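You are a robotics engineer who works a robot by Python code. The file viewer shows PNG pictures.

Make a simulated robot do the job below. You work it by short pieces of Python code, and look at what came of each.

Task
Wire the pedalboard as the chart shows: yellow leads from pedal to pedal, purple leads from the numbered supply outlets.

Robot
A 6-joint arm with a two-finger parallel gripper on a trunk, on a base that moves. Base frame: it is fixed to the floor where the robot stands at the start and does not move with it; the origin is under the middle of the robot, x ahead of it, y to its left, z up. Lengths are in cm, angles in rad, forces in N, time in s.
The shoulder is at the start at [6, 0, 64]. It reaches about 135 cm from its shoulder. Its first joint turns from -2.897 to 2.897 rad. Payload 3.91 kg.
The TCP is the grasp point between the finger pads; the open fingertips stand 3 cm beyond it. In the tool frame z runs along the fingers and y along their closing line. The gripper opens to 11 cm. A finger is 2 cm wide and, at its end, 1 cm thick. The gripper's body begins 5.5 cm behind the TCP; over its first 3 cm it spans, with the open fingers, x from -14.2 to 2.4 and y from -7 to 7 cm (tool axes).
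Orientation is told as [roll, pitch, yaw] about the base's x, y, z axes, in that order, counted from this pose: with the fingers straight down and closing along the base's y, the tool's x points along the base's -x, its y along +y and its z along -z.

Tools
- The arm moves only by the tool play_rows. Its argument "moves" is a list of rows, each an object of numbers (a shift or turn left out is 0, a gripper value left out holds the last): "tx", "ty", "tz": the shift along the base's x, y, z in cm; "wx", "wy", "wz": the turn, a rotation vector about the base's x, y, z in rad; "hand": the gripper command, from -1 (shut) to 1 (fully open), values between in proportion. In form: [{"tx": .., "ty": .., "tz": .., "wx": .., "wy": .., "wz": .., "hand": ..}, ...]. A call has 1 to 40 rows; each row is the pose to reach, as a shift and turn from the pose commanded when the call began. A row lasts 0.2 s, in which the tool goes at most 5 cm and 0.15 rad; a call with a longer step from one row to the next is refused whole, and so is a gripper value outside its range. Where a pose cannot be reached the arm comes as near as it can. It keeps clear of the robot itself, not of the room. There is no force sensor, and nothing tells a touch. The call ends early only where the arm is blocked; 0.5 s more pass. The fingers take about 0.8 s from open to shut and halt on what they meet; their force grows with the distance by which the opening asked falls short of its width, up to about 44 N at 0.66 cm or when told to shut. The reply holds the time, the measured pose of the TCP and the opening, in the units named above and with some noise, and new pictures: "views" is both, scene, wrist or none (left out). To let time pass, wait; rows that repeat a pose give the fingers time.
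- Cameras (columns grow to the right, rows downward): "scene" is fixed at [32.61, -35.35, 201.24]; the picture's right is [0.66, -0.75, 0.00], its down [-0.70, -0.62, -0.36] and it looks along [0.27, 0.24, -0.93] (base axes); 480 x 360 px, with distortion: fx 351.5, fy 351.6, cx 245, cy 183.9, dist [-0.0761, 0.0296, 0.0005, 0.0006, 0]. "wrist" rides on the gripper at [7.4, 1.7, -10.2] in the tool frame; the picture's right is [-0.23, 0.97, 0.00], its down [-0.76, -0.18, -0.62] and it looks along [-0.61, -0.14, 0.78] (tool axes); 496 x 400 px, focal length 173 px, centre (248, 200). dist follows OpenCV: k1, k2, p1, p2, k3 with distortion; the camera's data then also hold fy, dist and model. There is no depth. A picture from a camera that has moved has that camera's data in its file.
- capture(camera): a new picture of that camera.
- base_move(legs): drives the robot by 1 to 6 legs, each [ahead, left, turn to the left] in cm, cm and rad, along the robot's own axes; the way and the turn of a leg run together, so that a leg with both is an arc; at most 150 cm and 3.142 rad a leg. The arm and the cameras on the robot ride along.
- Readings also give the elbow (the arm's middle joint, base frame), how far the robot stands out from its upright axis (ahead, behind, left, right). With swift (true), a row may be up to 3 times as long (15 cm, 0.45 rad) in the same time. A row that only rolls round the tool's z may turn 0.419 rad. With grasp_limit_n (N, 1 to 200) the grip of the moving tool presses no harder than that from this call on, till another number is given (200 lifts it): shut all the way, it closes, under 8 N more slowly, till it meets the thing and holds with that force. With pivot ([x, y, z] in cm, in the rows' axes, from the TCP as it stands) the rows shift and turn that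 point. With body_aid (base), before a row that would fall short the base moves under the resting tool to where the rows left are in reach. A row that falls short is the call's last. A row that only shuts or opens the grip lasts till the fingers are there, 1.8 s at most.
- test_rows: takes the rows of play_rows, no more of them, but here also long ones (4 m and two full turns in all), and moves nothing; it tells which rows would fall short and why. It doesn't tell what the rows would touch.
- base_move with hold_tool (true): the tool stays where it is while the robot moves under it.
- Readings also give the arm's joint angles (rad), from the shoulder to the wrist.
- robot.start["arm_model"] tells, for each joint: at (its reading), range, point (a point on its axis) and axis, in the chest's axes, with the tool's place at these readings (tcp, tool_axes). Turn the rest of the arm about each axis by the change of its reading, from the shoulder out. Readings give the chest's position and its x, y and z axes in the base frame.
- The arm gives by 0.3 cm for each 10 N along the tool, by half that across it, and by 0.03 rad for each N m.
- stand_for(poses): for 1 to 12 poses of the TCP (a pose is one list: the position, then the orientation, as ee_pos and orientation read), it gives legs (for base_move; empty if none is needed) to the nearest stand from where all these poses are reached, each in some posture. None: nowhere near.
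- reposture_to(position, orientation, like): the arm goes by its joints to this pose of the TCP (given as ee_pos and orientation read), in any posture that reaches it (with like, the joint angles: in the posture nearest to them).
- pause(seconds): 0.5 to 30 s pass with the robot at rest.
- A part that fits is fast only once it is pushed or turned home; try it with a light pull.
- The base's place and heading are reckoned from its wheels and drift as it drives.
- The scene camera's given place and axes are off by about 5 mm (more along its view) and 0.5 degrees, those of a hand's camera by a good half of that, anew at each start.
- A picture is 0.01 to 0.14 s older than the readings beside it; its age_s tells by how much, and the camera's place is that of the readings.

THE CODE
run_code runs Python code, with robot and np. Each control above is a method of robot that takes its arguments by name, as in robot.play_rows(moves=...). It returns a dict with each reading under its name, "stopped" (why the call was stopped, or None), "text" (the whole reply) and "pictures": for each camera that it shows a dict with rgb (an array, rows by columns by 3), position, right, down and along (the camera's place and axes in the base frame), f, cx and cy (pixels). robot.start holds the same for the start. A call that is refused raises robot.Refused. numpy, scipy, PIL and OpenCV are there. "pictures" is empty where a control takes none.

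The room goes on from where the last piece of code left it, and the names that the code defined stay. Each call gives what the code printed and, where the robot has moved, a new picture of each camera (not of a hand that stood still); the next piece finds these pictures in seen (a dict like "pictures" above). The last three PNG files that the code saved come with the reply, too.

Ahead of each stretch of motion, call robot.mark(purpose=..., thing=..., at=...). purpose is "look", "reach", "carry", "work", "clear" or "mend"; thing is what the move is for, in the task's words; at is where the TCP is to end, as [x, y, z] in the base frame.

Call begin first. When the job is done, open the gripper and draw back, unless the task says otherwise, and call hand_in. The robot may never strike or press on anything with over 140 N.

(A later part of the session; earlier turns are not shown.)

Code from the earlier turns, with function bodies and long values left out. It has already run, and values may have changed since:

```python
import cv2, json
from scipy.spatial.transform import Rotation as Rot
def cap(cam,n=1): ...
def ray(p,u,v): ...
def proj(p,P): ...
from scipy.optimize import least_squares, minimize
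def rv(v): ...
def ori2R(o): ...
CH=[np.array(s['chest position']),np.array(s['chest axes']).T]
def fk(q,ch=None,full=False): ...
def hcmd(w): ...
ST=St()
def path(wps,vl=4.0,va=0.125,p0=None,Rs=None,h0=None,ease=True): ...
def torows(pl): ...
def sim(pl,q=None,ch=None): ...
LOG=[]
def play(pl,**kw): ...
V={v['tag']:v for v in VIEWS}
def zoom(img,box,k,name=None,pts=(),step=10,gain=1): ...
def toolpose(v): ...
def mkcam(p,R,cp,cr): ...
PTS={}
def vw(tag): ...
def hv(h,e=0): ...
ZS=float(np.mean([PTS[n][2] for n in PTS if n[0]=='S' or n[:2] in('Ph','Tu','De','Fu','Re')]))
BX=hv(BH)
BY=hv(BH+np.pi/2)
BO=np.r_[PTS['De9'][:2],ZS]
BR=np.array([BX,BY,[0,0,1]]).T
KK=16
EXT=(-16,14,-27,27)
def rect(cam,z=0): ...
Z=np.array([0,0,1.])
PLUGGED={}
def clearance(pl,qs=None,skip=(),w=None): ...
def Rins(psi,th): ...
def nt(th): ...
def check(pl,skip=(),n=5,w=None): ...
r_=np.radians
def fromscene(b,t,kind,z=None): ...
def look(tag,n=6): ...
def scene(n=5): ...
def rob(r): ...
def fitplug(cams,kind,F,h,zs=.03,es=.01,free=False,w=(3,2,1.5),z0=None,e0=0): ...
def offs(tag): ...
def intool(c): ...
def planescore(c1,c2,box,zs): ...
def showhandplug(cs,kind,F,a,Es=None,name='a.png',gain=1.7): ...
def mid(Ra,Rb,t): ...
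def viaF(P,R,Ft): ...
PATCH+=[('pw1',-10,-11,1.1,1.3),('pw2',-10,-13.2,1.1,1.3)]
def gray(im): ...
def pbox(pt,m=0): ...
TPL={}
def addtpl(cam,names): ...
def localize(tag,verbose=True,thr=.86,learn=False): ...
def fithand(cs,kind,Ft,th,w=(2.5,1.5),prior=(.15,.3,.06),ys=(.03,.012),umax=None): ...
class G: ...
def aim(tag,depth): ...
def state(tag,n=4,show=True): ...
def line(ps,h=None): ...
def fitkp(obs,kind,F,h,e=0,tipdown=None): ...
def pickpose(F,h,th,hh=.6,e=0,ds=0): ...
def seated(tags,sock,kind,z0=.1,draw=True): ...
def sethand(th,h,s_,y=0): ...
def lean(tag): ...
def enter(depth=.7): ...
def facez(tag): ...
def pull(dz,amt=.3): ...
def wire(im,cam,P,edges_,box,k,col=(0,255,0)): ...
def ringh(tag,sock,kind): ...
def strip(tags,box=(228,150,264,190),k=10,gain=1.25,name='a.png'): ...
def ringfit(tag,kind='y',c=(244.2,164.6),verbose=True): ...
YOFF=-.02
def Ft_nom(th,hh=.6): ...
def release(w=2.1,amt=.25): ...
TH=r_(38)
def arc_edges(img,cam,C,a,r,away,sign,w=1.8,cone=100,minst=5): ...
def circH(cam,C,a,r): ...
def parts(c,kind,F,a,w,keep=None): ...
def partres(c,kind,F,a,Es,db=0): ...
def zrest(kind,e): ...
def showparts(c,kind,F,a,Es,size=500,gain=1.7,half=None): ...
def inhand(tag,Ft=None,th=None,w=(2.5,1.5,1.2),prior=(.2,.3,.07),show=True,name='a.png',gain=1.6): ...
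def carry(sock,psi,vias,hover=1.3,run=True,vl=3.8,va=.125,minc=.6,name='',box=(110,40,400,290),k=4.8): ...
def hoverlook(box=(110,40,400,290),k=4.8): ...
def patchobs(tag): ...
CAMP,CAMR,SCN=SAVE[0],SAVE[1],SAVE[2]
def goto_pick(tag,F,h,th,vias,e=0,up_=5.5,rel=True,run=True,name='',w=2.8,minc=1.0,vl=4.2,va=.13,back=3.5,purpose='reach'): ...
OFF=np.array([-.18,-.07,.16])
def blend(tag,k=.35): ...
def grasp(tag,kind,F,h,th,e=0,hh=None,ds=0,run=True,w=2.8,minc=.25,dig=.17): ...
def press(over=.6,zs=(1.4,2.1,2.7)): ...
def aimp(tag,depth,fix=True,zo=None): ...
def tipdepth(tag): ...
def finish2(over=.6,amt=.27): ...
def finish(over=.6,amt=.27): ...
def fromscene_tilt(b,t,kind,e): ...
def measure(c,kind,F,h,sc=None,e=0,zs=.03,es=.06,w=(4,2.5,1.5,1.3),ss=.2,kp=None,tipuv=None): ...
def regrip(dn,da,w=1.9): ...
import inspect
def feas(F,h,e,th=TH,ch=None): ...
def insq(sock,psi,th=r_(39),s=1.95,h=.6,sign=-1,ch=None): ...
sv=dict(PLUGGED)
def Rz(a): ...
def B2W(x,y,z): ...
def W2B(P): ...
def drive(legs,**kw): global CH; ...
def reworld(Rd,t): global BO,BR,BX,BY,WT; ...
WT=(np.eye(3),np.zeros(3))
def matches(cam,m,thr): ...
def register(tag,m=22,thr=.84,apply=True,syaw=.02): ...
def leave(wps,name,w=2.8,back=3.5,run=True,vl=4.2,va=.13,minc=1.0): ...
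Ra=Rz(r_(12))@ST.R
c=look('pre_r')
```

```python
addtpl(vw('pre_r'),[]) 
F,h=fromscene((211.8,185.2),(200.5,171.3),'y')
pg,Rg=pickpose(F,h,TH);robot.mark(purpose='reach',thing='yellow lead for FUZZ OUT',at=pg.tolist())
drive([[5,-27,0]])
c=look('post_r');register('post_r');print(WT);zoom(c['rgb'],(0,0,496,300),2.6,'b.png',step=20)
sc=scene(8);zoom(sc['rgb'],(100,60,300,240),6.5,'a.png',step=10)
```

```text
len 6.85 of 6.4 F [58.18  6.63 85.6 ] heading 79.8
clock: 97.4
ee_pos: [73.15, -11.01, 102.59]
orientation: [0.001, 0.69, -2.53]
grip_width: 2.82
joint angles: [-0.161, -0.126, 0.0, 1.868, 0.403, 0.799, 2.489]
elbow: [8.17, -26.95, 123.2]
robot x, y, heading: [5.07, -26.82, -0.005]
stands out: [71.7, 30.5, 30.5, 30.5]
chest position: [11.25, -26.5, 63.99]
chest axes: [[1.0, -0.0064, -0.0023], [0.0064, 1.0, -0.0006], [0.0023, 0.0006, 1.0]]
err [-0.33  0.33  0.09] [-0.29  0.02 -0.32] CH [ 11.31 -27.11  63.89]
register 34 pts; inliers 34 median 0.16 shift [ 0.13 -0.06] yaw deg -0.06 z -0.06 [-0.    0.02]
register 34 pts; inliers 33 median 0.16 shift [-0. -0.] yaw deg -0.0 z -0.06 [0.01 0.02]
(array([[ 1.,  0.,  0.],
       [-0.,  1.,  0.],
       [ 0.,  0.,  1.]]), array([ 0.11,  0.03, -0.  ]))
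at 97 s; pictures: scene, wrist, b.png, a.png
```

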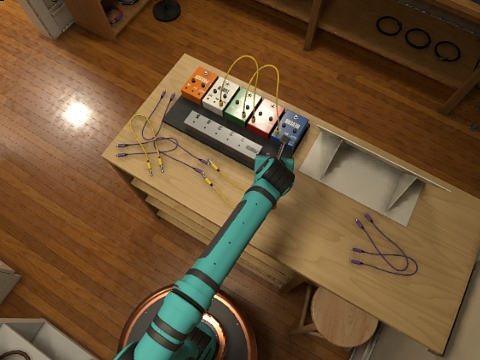

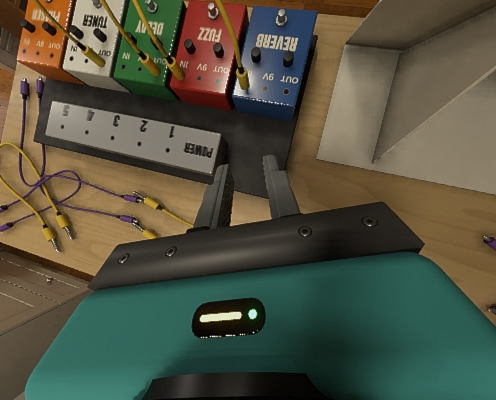

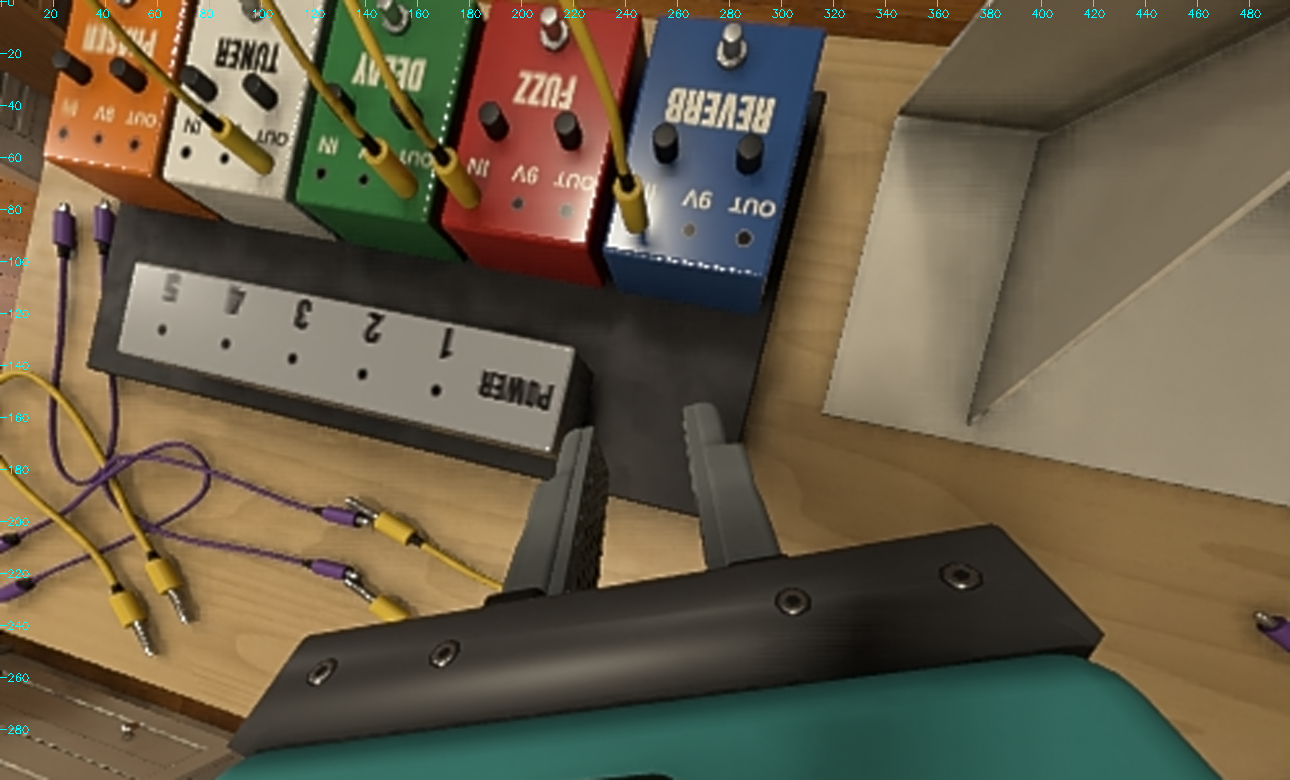

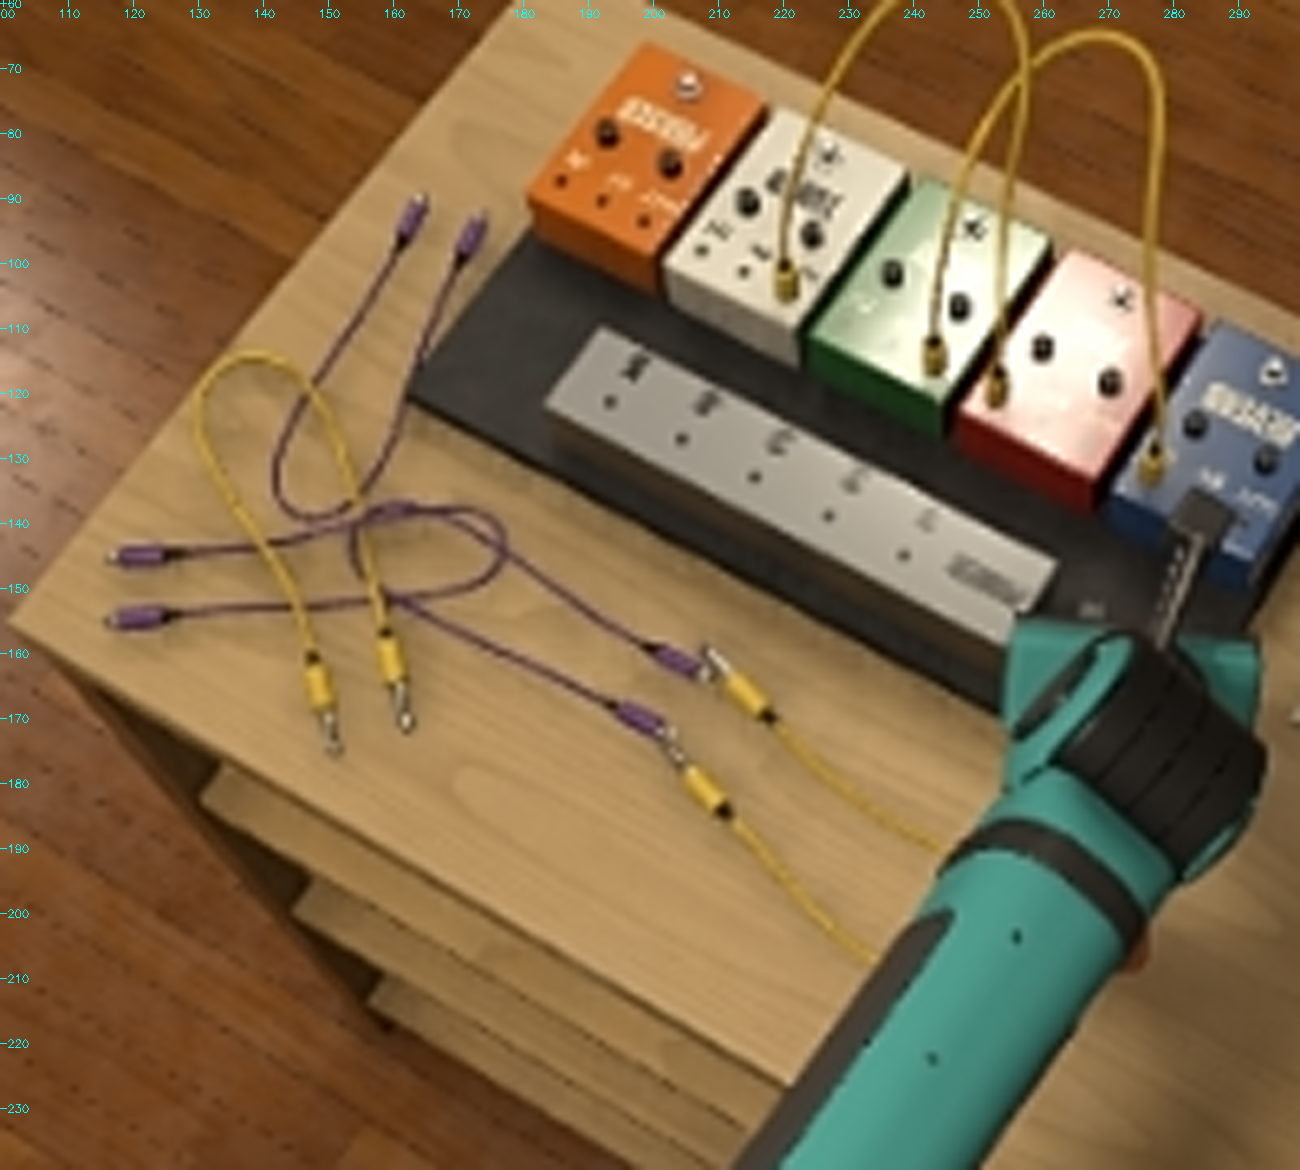

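```python
def chest(r): 
    A=np.array(r['chest axes']);return np.array(r['chest position']),np.arctan2(A[0,1],A[0,0])
r0,r1=LOG[-2][2],LOG[-1][2];print(chest(r0),chest(r1))
def drive(legs,**kw):
    global CH
    r0=ST.last;r=robot.base_move(legs=legs,**kw);(c0,a0),(c1,a1)=chest(r0),chest(r)
    Rd=Rz(a1-a0);tf=lambda P:Rd@(P-c0*[1,1,0])+c1*[1,1,0]
    CH=[tf(CH[0]),Rd@CH[1]]
    if not kw.get('hold_tool'): ST.p,ST.R=tf(ST.p),Rd@ST.R
    ST.q=np.array(r['joint angles']);ST.last=r;LOG.append((ST.p.copy(),ST.R.copy(),{k:v for k,v in r.items() if k!='pictures'}))
    print(r['text']);print('err',np.array(r['ee_pos'])-ST.p,np.degrees(Rot.from_matrix(ori2R(r['orientation'])@ST.R.T).as_rotvec()),'CH',CH[0]);return r
(c0,a0),(c1,a1)=chest(r0),chest(r1);Rd=Rz(a1-a0);tf=lambda P:Rd@(P-c0*[1,1,0])+c1*[1,1,0]
CH=[tf(np.array([6.15,0,63.89])),Rd@Rz(.003)@CH[1]];ST.p,ST.R=tf(LOG[-2][0]),Rd@LOG[-2][1]
print('err',np.array(r1['ee_pos'])-ST.p,np.degrees(Rot.from_matrix(ori2R(r1['orientation'])@ST.R.T).as_rotvec()),CH,fk(ST.q)[0])
def he(R): return np.degrees(np.arctan2(R[1,0],R[0,0])),np.degrees(np.arcsin(R[2,0]))
def turnvias(Ps,ts,h,th,e=0,sign=1):
    a0,e0=he(ST.R);a1=np.degrees(h)+180;e1=-(90-np.degrees(th-e))
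    d=(a1-a0)%360 if sign>0 else -((a0-a1)%360)
    return [(P,Rins(r_(a0+d*t),r_(e0+(e1-e0)*t))) for P,t in zip(Ps,ts)]
F,h=fromscene((211.7,185.1),(201.0,171.6),'y')
vias=turnvias([(68,-9.5,102.7),(63.5,-7,102.3),(60,-3.5,100.5),(58,0,97.5)],[.2,.4,.6,.8],h,TH)
c=goto_pick('y2a_h',F,h,TH,vias,rel=False,name='yellow lead for FUZZ OUT',va=.146)
if c is not None:
    c=blend('y2a_h');F,h,e=measure(c,'y',F,h,sc);zoom(c['rgb'],(120,80,380,280),5,'b.png')
```

```text
(array([ 6.17,  0.12, 63.89]), np.float64(0.0)) (array([ 11.25, -26.5 ,  63.99]), np.float64(-0.006399912620814087))
err [-0.31  0.05  0.09] [-0.29  0.02 -0.13] [array([ 11.23, -26.62,  63.89]), array([[ 1.  ,  0.01,  0.  ],
       [-0.01,  1.  ,  0.  ],
       [-0.  , -0.  ,  1.  ]])] [ 73.09 -11.2  102.83]
len 6.59 of 6.4 F [58.32  6.52 85.6 ] heading 79.1
30 rows; ik 0.01 [0.] q [-0.31 -0.19  0.    2.17  1.03  0.95 -1.63] [-0.31 -0.15  0.    2.24  1.1   0.89 -1.74] max [1.03 1.5  2.41] dq 0.29 
 [(5.34, 'tip', 'table', 29), (6.82, 'finger', 'table', 29), (6.86, 'camera', 'table', 29), (9.65, 'palm', 'table', 29)] 
 at grasp [(0.0, 'tip', 'table', 0), (1.48, 'finger', 'table', 0), (1.52, 'camera', 'table', 0), (4.31, 'palm', 'table', 0), (7.05, 'wrist', 'table', 0)]
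NOT RUN would fall short: row 24, 25, 26, 27, 28, 29, 30, 31 (row 24: joint 6 at its end (1 is at the shoulder); short by 0.6 cm and 2.967 rad; another posture of the arm reaches the last pose; with body_aid the robot looks for a place from which the rows are in reach)
at 97 s; pictures: scene, wrist
```

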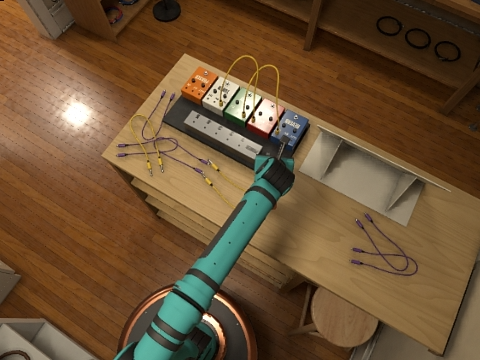

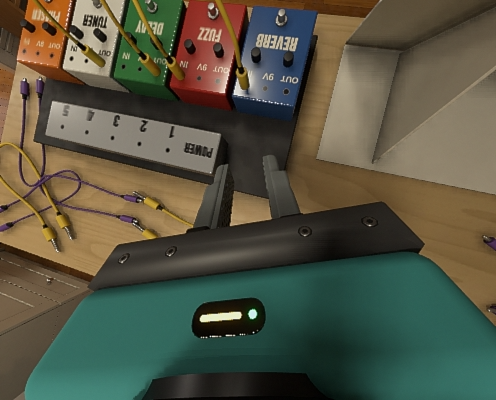

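```python
def torows(pl):
    rows=[];w0=np.zeros(3)
    for p,R,h in pl:
        d=p-ST.p;w=Rot.from_matrix(R@ST.R.T).as_rotvec();n=np.linalg.norm(w)
        if n>1:
            w2=w*(1-2*np.pi/n)
            if np.linalg.norm(w2-w0)<np.linalg.norm(w-w0): w=w2
        w0=w;rows.append(dict(tx=float(d[0]),ty=float(d[1]),tz=float(d[2]),wx=float(w[0]),wy=float(w[1]),wz=float(w[2]),hand=float(h)))
    return rows
pg,Rg=pickpose(F,h,TH);hov=(pg+Z*5.5-hv(h)*.5-OFF,Rg,hcmd(2.8))
for va in(.146,.13):
    pl=path([(np.array(P,float),R,hcmd(2.8)) for P,R in vias]+[hov],vl=4.2,va=va)
    W=np.array([[r['wx'],r['wy'],r['wz']] for r in torows(pl)]);print(len(pl),np.linalg.norm(np.diff(W,axis=0),axis=1).round(3))
print(robot.test_rows(moves=torows(pl))['text'])
```

```text
30 [0.15 0.15 0.15 0.15 0.15 0.15 0.15 0.15 0.15 0.15 0.15 0.15 0.15 0.15 0.15 0.15 0.15 0.16 0.16 0.17 0.17 0.18 0.18 0.19 0.2  0.21 0.23 0.24 0.11]
34 [0.13 0.13 0.13 0.13 0.13 0.13 0.13 0.13 0.13 0.13 0.13 0.13 0.13 0.13 0.13 0.13 0.13 0.13 0.13 0.14 0.14 0.14 0.15 0.15 0.16 0.16 0.17 0.17 0.18 0.19 0.2
 0.21 0.1 ]
every row is in reach
at 97 s; pictures: scene, wrist
```

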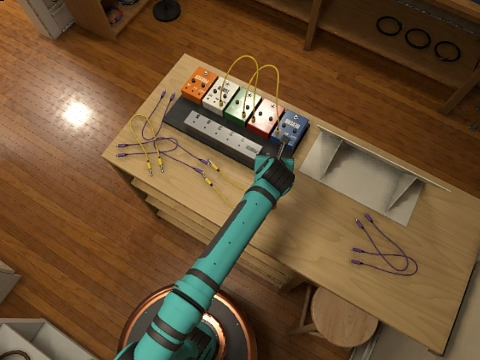

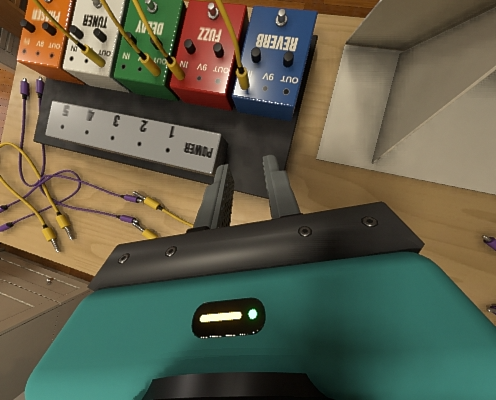

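```python
_play=play
def play(pl,**kw):
    try: return _play(pl,**kw)
    except robot.Refused as ex:
        print('refused:',ex)
        W=np.array([[r['wx'],r['wy'],r['wz']] for r in torows(pl)])
        if np.linalg.norm(W,axis=1).max()<2 or len(pl)<12: raise
        k=len(pl)//2;r=_play(pl[:k],**kw)
        if r['stopped']: return r
        return _play(pl[k:],**kw)
c=goto_pick('y2a_h',F,h,TH,vias,rel=False,name='yellow lead for FUZZ OUT',va=.146)
if c is not None:
    c=blend('y2a_h');print(offs('y2a_h'));F,h,e=measure(c,'y',F,h,sc);zoom(c['rgb'],(120,80,380,280),5,'b.png')
```

```text
30 rows; ik 0.01 [0.] q [-0.31 -0.19  0.    2.17  1.03  0.95 -1.63] [-0.31 -0.15  0.    2.24  1.1   0.89 -1.74] max [1.03 1.5  2.41] dq 0.29 
 [(5.34, 'tip', 'table', 29), (6.82, 'finger', 'table', 29), (6.86, 'camera', 'table', 29), (9.65, 'palm', 'table', 29)] 
 at grasp [(0.0, 'tip', 'table', 0), (1.48, 'finger', 'table', 0), (1.52, 'camera', 'table', 0), (4.31, 'palm', 'table', 0), (7.05, 'wrist', 'table', 0)]
t 104.1 pos [57.5, 2.74, 93.06] err [-0.23  0.15  0.09] rot err(deg) [0.13 0.23 0.04] grip 2.82 q [-0.3  -0.2   0.    2.17  1.03  0.95 -1.62] stopped None
(array([-0.21,  0.01,  0.16]), array([0., 0., 0.]))
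fit F [58.19  6.27 85.68] heading 82.9 elev 0.6 over rest 0.0 along shift -0.27 [94, 21, 18] []
at 104 s; pictures: scene, wrist, a.png, b.png
```

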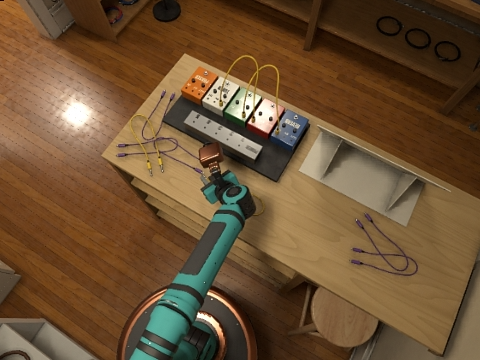

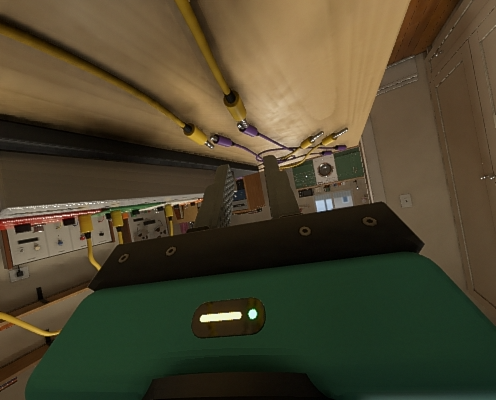

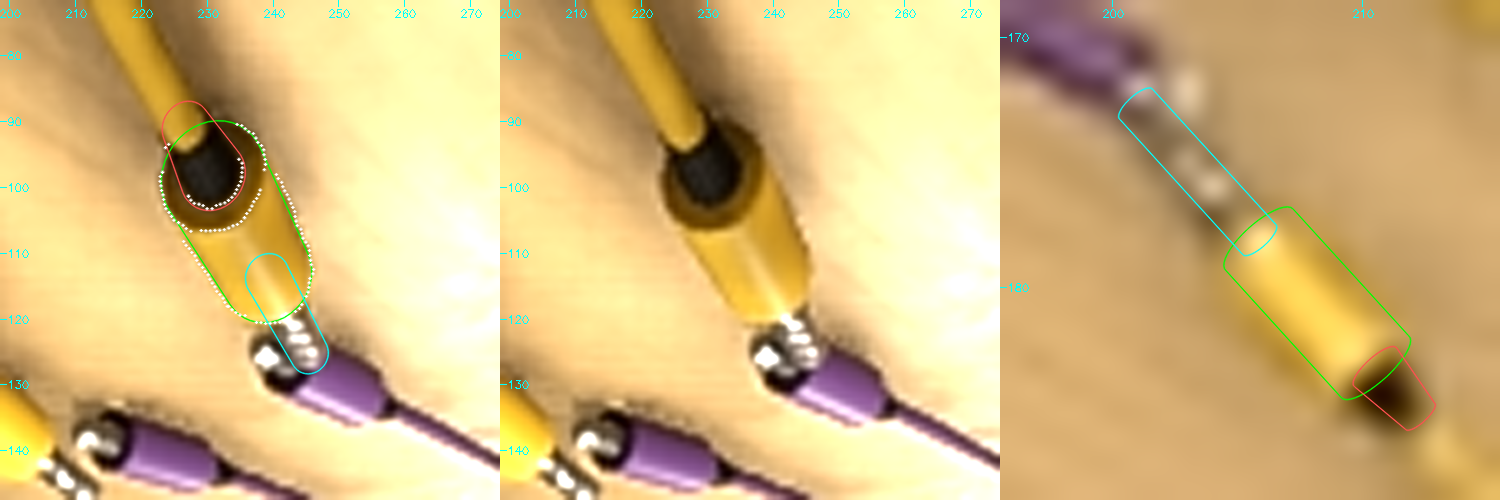

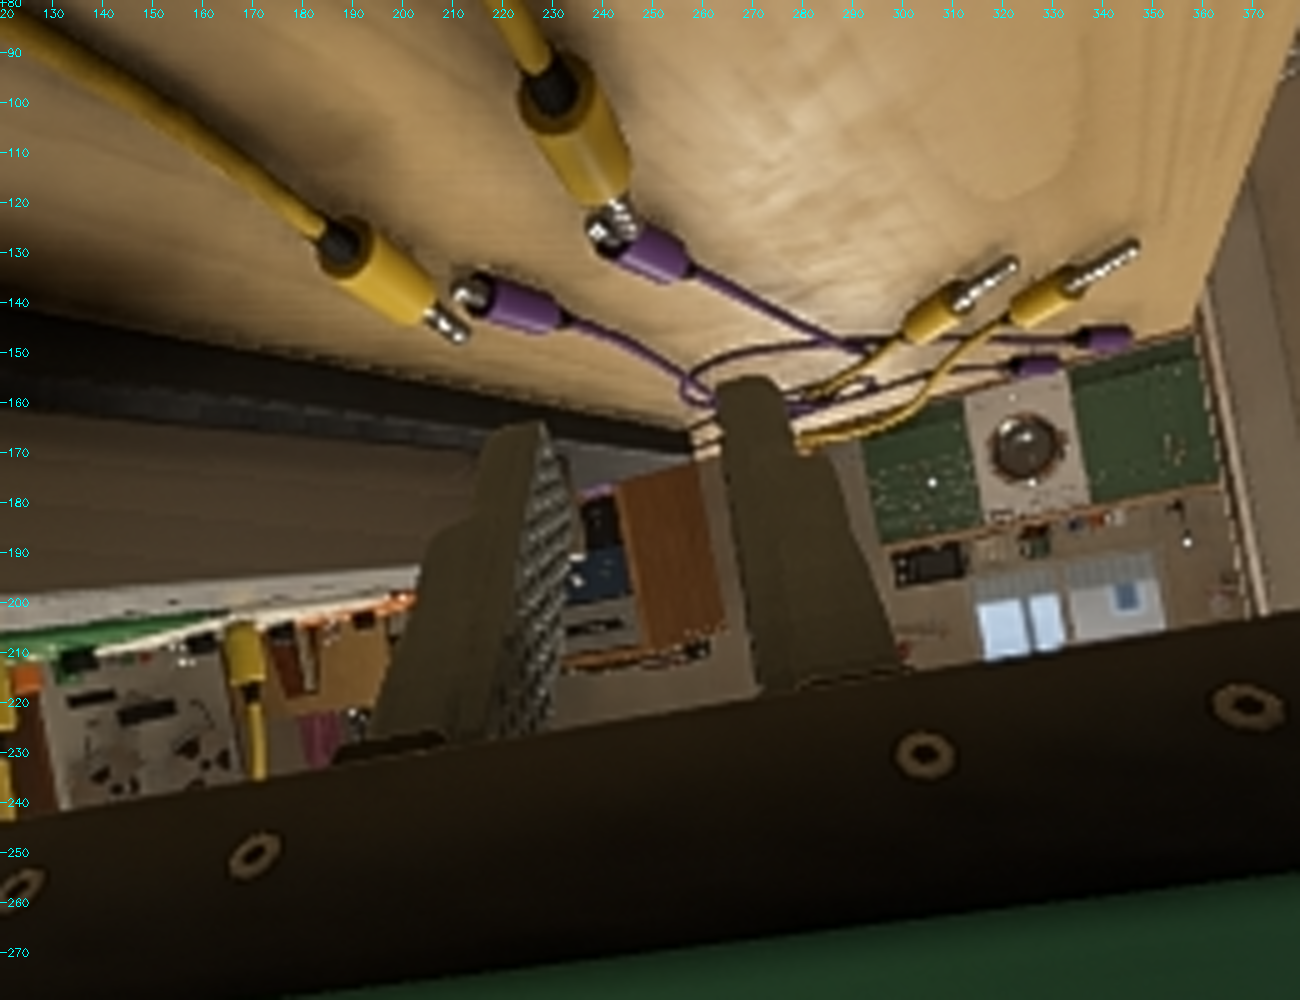

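```python
c=grasp('y2a_h','y',F,r_(82.3),TH,0,dig=.12)
```

```text
h 0.8 offset [-0.21  0.01  0.16] [(-0.12, 'tip', 'table', 3), (1.36, 'finger', 'table', 3), (1.4, 'camera', 'table', 3), (4.19, 'palm', 'table', 3), (6.93, 'wrist', 'table', 3)]
t 105.8 pos [57.71, 2.77, 87.59] err [-0.21  0.05  0.24] rot err(deg) [ 0.42 -0.06 -0.02] grip 1.21 q [-0.29 -0.14  0.    2.23  1.1   0.95 -1.79] stopped None
actual-cmd [-0.24  0.05  0.26]
y2a_hc in hand: theta 40.1 h 0.649 s 1.878 tip [-2.51 -0.02  6.16] [34, 22, 18]
at 106 s; pictures: scene, wrist, a.png
```

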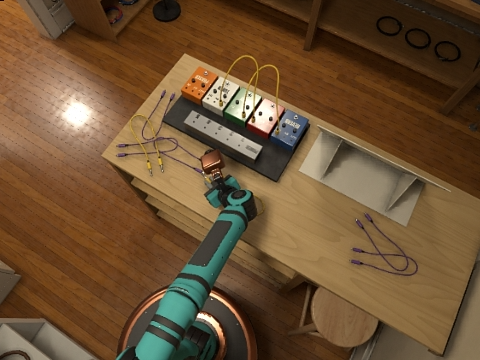

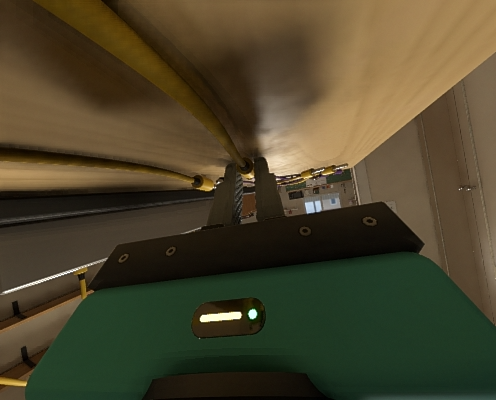

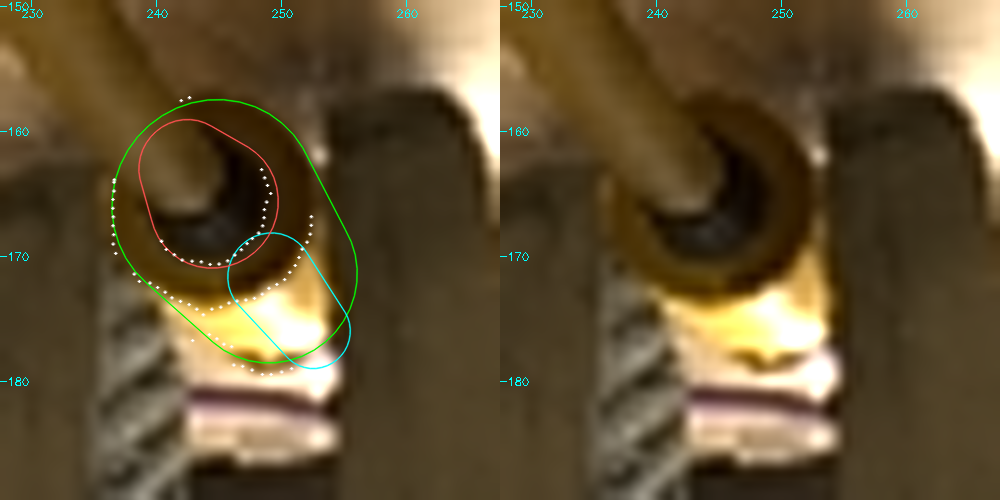

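```python
sethand(39.2,.65,1.9,YOFF)
Fn=ST.p+OFF+ST.R@G.Ft;print(Fn,PTS['FuO'])
vias=[(Fn+[0,-.3,2.2],0.),(Fn+[1.5,-2.5,7],.12),((66,-1,97.5),.45),((77.5,-1,99),.86),(PTS['FuO']+Z*5.8+[-1.2,-.3,0],1.)]
carry('FuO',r_(12.5),vias,name='yellow plug into FUZZ OUT',vl=3.6)
```

```text
[58.24  6.25 85.57] [85.48  1.18 91.3 ]
22 rows; ik 0.02 [0.] q [-0.4   0.1   0.    1.69 -0.17  0.68 -2.87] [-0.4   0.11  0.    1.76 -0.19  0.61 -2.85] max [1.07 1.15 2.87] dq 0.09 
 [(2.43, 'tip', 'plugReI', 20), (3.86, 'tip', 'plugFuI', 20), (3.88, 'finger', 'plugReI', 20), (4.39, 'housing', 'supply', 20)] plug (1.18, 'pedals') 
 seated [(0.61, 'tip', 'pedals', 0), (1.16, 'finger', 'plugReI', 0), (1.32, 'tip', 'plugReI', 0), (1.81, 'housing', 'supply', 0), (2.45, 'tip', 'knobs', 0)]
t 110.7 pos [83.66, 1.04, 98.77] err [-0.21  0.12 -0.12] rot err(deg) [-0.37  0.22  0.06] grip 1.2 q [-0.4   0.09  0.    1.7  -0.18  0.68 -2.87] stopped None
loc FuO_i 16 pts, median err 0.1 corr [-0.02 -0.04 -0.03] [-0.06 -0.01 -0.05] actual-cmd [-0.31  0.09 -0.1 ] [-0.35  0.1  -0.07]
FuO_i in hand: theta 38.1 h 0.649 s 1.671 tip [-2.27 -0.02  6.12] [50, 22, 19]
at 111 s; pictures: scene, wrist, a.png, b.png, c.png
```

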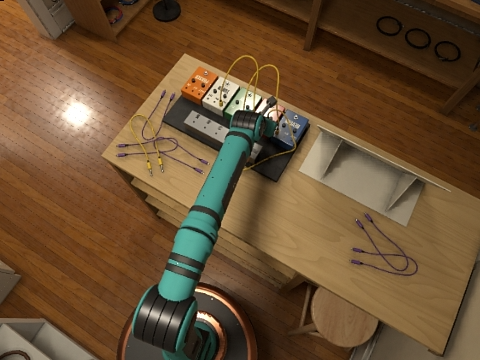

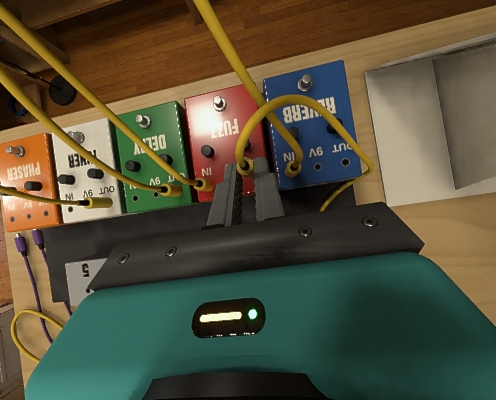

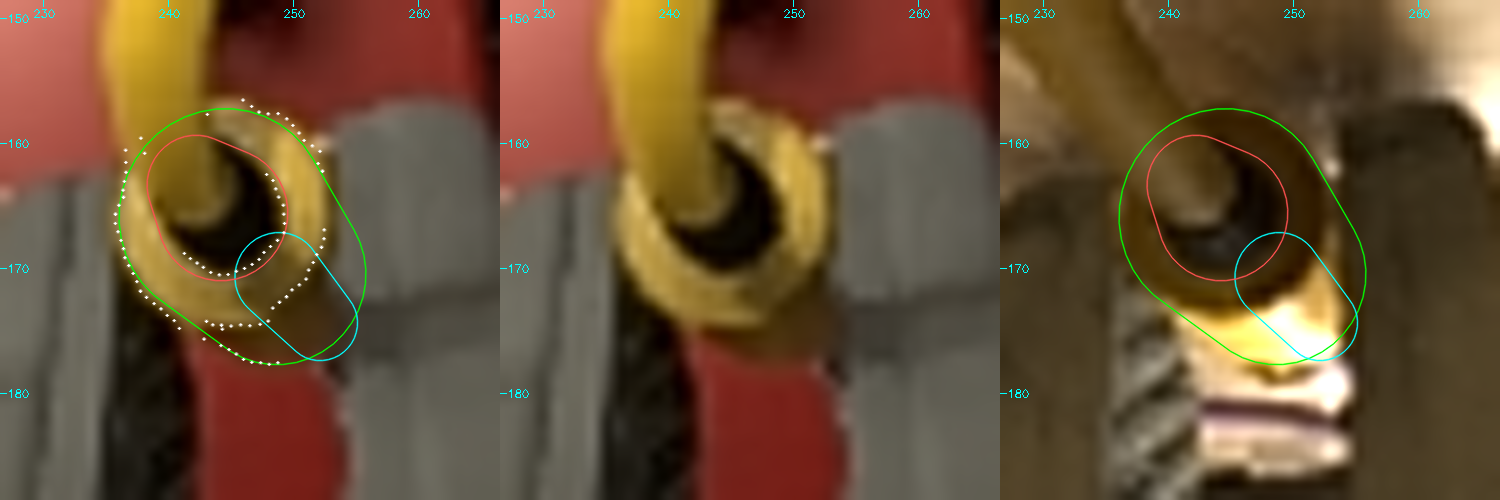

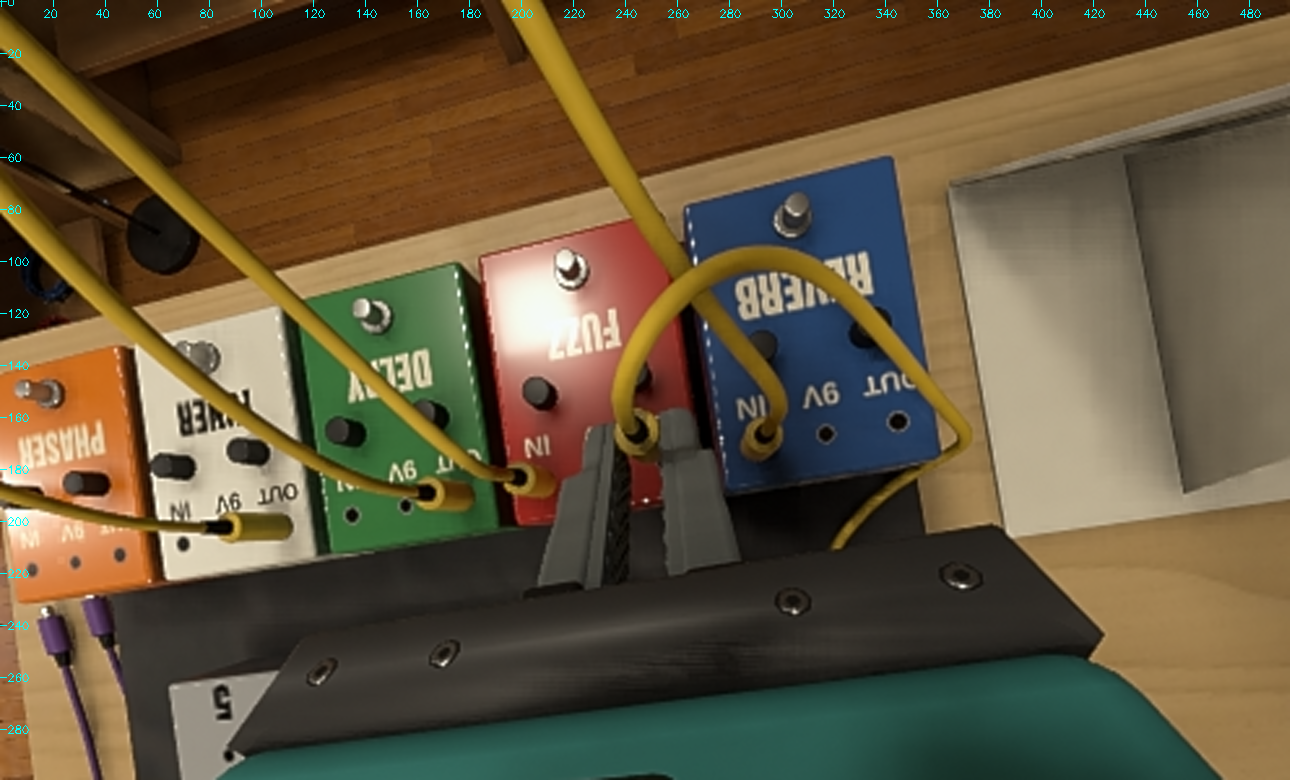

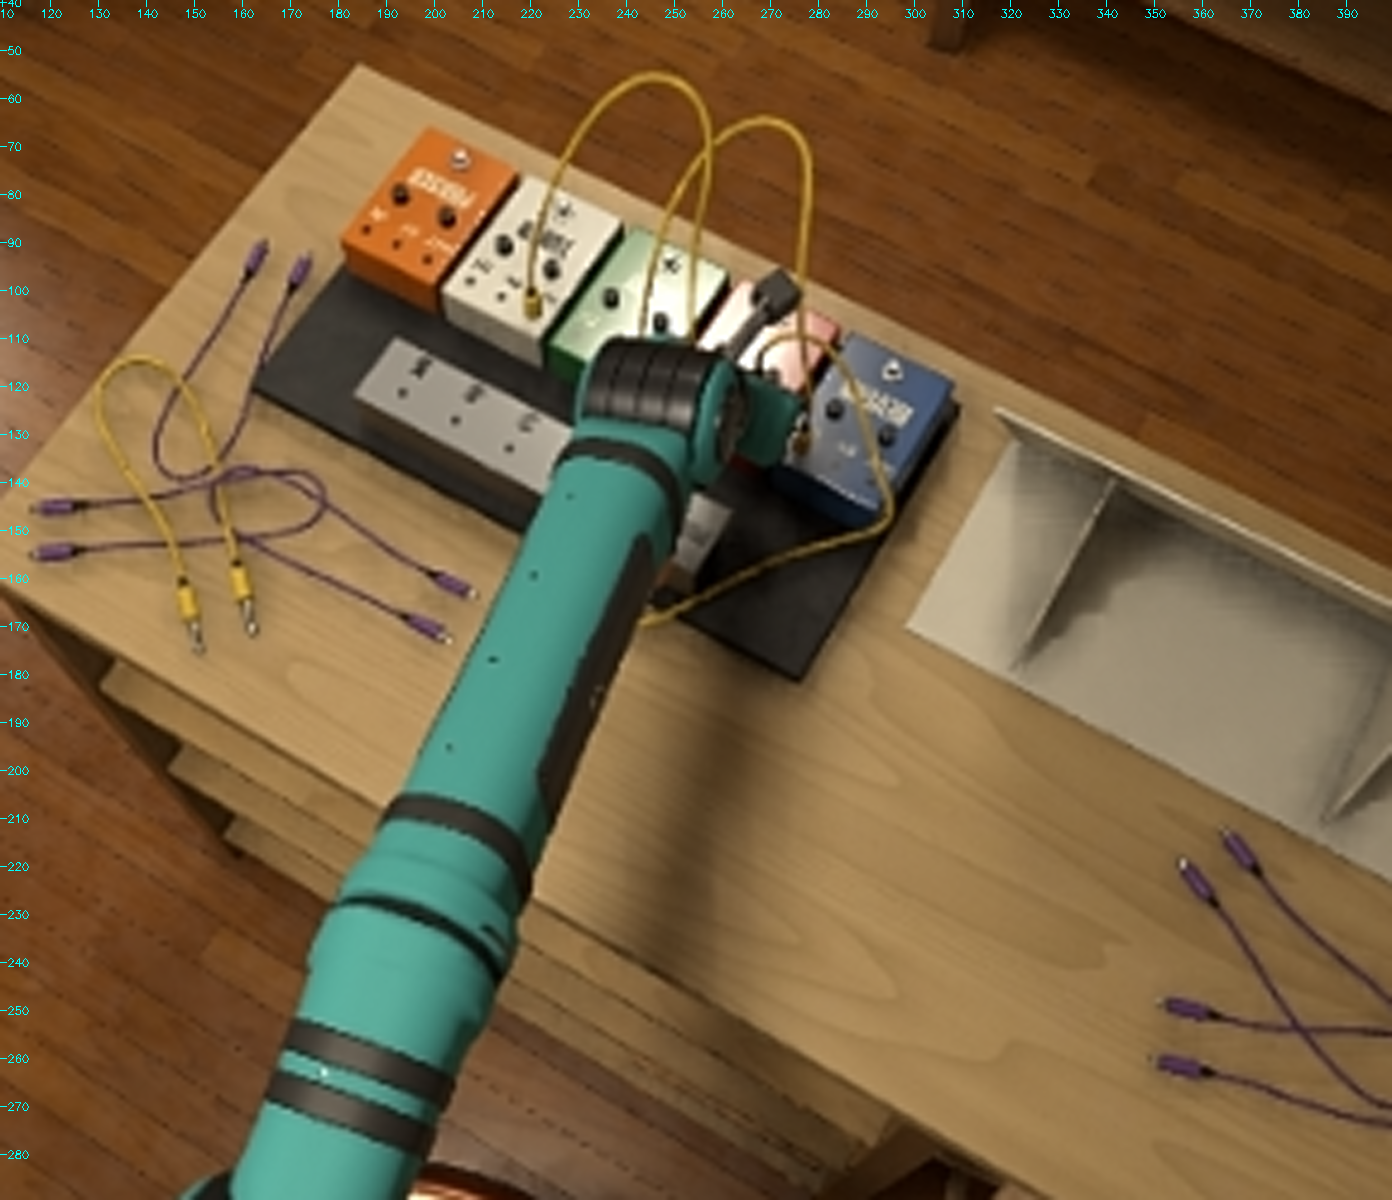

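```python
ringfit('FuO_i',c=(244.4,165.7));ringfit('TuO_i');ringfit('FuI_i');ringfit('y2a_hc',c=(244.4,165.7))
strip(['FuI_i','TuO_i','FuO_i','y2a_hc'],box=(232,153,260,183),k=13,gain=1.8)
```

```text
FuO_i [244.24 165.13   5.04] [244.49 165.75   8.77] ring in tool [ 1.04 -0.02  1.95] ring over top 6.62
TuO_i [244.41 164.6    5.02] [244.57 165.47   8.22] ring in tool [ 1.01 -0.02  2.08] ring over top 6.67
FuI_i [244.52 165.32   4.93] [244.62 165.67   8.36] ring in tool [ 0.98 -0.02  2.05] ring over top 6.59
y2a_hc [243.95 165.58   4.93] [244.73 165.58   9.82] ring in tool [ 1.05 -0.02  1.91] ring over top -5.71
at 111 s; pictures: a.png
```

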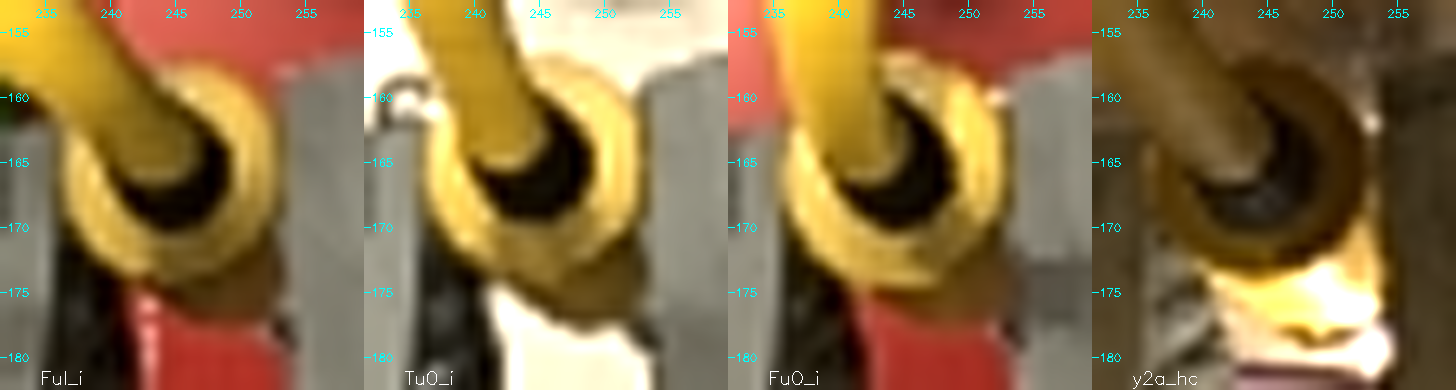

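```python
sethand(38.2,.645,1.78,YOFF)
finish()
```

```text
tip-socket at hover [0.13 0.27 1.21]
t 112.4 pos [83.63, 0.63, 96.88] err [-0.21 -0.01  0.08] rot err(deg) [-0.45 -0.06 -0.02] grip 1.2 q [-0.39  0.1   0.    1.73 -0.17  0.66 -2.87] stopped None
loc FuO_j 13 pts, median err 0.08 corr [-0.08  0.05 -0.06] [ 0.    0.05 -0.08] actual-cmd [-0.31  0.08  0.01] [-0.41 -0.05 -0.09]
FuO_j tip-socket [ 0.01 -0.01 -0.81] face over top 1.99
held back by 0.1
t 113.7 pos [83.53, 0.63, 94.82] err [-0.31 -0.01  0.72] rot err(deg) [-0.02 -0.55  0.11] grip 1.2 q [-0.39  0.1   0.    1.76 -0.18  0.61 -2.86] stopped None
loc FuO_k 14 pts, median err 0.1 corr [-0.05 -0.09 -0.09] [-0.05  0.03 -0.01] actual-cmd [-0.35  0.05  0.64] [-0.09 -0.54  0.01]
FuO_k tip-socket [ 0.02 -0.01 -2.85] face over top -0.05
pressed: deflection 0.64
FuO_k [244.24 165.09   5.04] [244.58 165.78   8.76] ring in tool [ 1.03 -0.02  1.97] ring over top 2.53
t 114.8 pos [83.55, 0.7, 94.69] err [-0.29  0.06 -0.2 ] rot err(deg) [-0.37  0.2  -0.14] grip 1.2 q [-0.39  0.11  0.    1.75 -0.18  0.63 -2.86] stopped None
loc FuO_m 14 pts, median err 0.1 corr [-0.05 -0.05  0.06] [ 0.01 -0.03  0.06] actual-cmd [-0.29  0.08 -0.13] [-0.35  0.18 -0.07]
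FuO_m tip-socket [ 0.01 -0.01 -2.86] face over top -0.06
pull: plug rose by -0.002 of 0.27
at 115 s; pictures: scene, wrist, a.png
```

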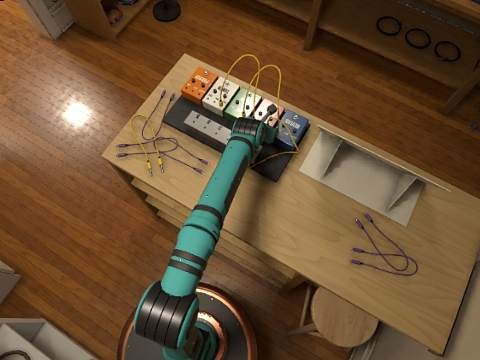

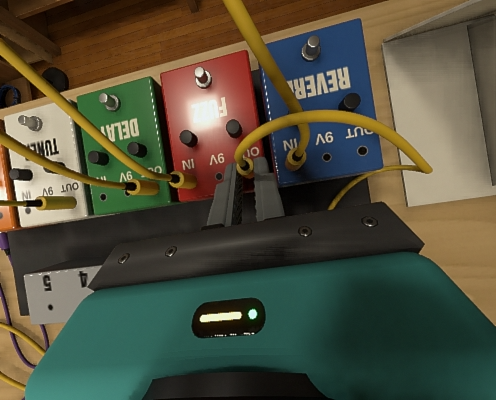

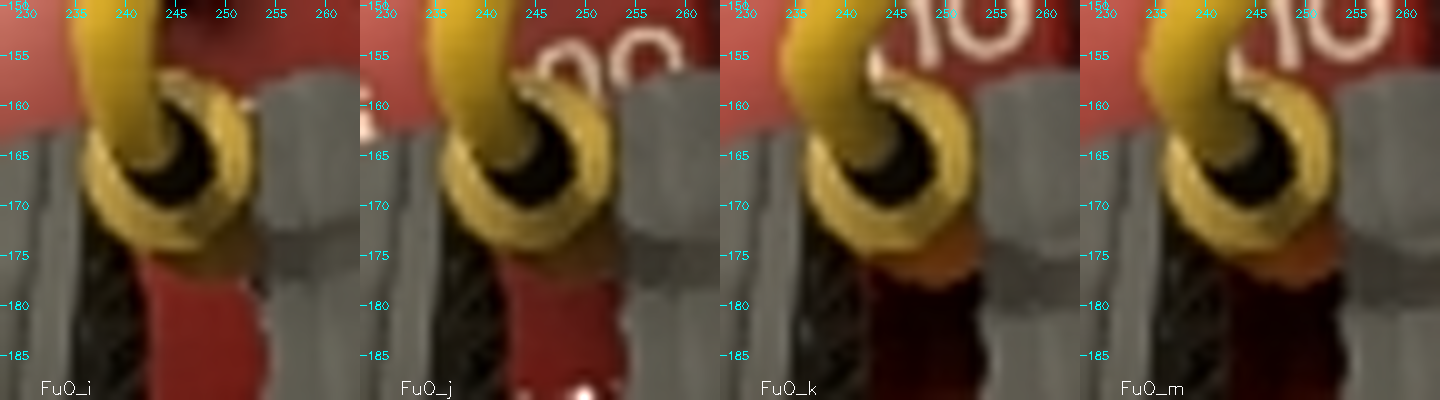

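```python
PLUGGED['FuO']='y'
sc=scene(8);zoom(sc['rgb'],(210,90,320,200),10,'a.png',step=5)
c=vw('FuO_m');zoom(c['rgb'],(220,90,450,230),5,'b.png',step=10)
for uv in[(432,170),(380,168),(345,186),(329,208)]:
    o,d=ray(c,*uv);print(uv,[(z,proj(SCN,o+d*(z-o[2])/d[2])[0].round(0).tolist(),W2B(o+d*(z-o[2])/d[2]).round(0)[:2].tolist()) for z in(100,97,94,91,88,86)])
```

```text
(432, 170) [(100, [284.0, 131.0], [-3.0, -20.0]), (97, [290.0, 138.0], [-3.0, -23.0]), (94, [295.0, 146.0], [-3.0, -25.0]), (91, [300.0, 153.0], [-3.0, -28.0]), (88, [305.0, 159.0], [-3.0, -30.0]), (86, [308.0, 164.0], [-2.0, -32.0])]
(380, 168) [(100, [280.0, 128.0], [-2.0, -19.0]), (97, [284.0, 134.0], [-2.0, -20.0]), (94, [288.0, 140.0], [-2.0, -22.0]), (91, [292.0, 146.0], [-2.0, -24.0]), (88, [295.0, 151.0], [-2.0, -26.0]), (86, [298.0, 155.0], [-1.0, -27.0])]
(345, 186) [(100, [276.0, 127.0], [-3.0, -17.0]), (97, [279.0, 133.0], [-3.0, -18.0]), (94, [281.0, 139.0], [-3.0, -20.0]), (91, [283.0, 144.0], [-3.0, -21.0]), (88, [285.0, 150.0], [-3.0, -22.0]), (86, [286.0, 153.0], [-3.0, -23.0])]
(329, 208) [(100, [273.0, 128.0], [-3.0, -17.0]), (97, [274.0, 134.0], [-4.0, -17.0]), (94, [276.0, 140.0], [-4.0, -18.0]), (91, [277.0, 146.0], [-4.0, -19.0]), (88, [278.0, 152.0], [-5.0, -20.0]), (86, [278.0, 155.0], [-5.0, -21.0])]
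at 115 s; pictures: a.png, b.png
```

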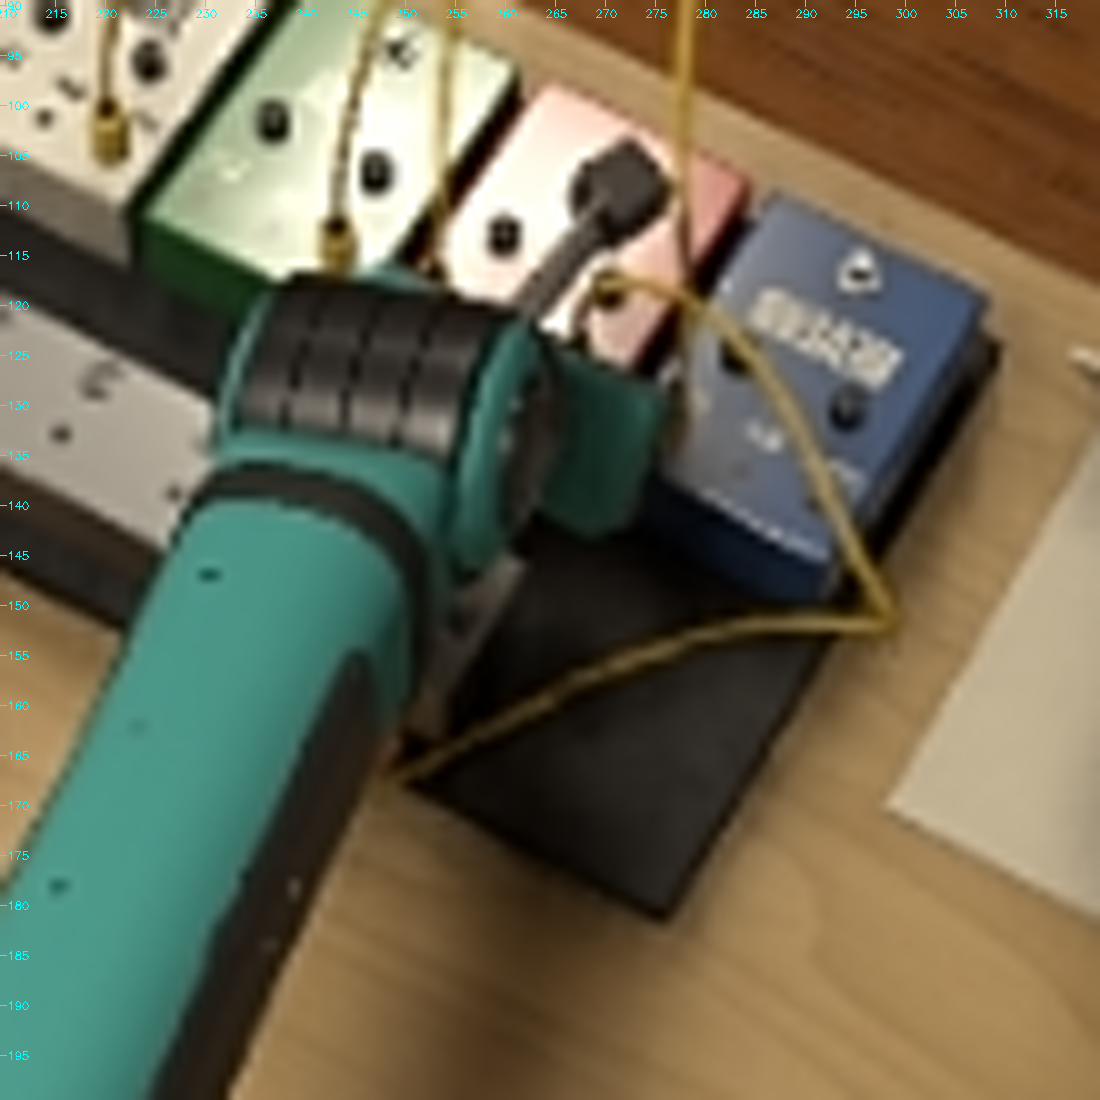

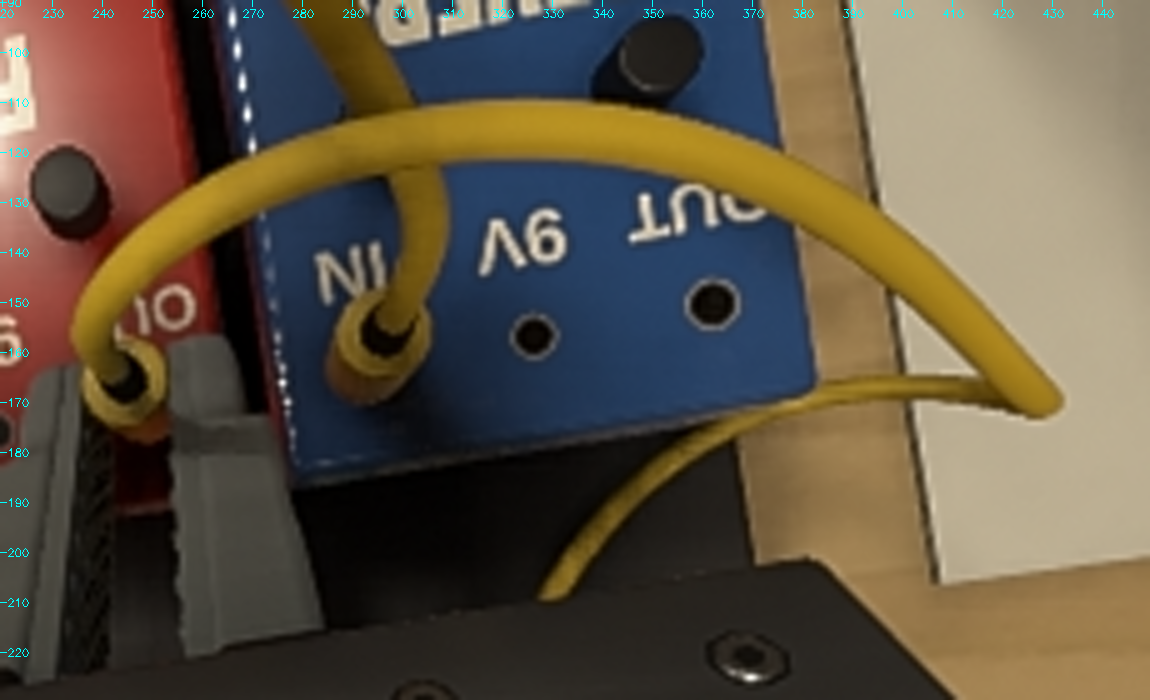

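```python
print(W2B(ST.p))
ok=leave([(B2W(-11,-12,101.5),Rins(r_(8),r_(25))),(B2W(-17.5,-10,101),Rins(r_(-12),r_(-12)))],'yellow plug in FUZZ OUT')
c=look('y2b_v');localize('y2b_v');c=vw('y2b_v');sc=scene(8);zoom(sc['rgb'],(180,90,320,220),8,'a.png',step=5);zoom(c['rgb'],(100,20,440,260),4,'b.png',step=10)
```

```text
[ -1.72 -12.9   94.89]
12 rows; ik 0.0 q [-0.41  0.12  0.    1.56  0.12  1.63 -2.53] [(6.55, 'tip', 'supply', 0), (7.89, 'tip', 'plugFuO', 0), (8.11, 'tip', 'plugReI', 0), (8.34, 'tip', 'plugFuI', 0)]
t 117.8 pos [67.51, 0.59, 101.13] err [-0.28  0.07  0.13] rot err(deg) [-0.27  0.09  0.22] grip 2.82 q [-0.41  0.11  0.    1.57  0.12  1.64 -2.53] stopped None
loc y2b_v 11 pts, median err 0.18 corr [ 0.23  0.04 -0.05] [-0.04 -0.11  0.09] actual-cmd [-0.1   0.09  0.15] [-0.33 -0.08  0.29]
at 118 s; pictures: scene, wrist, a.png, b.png
```

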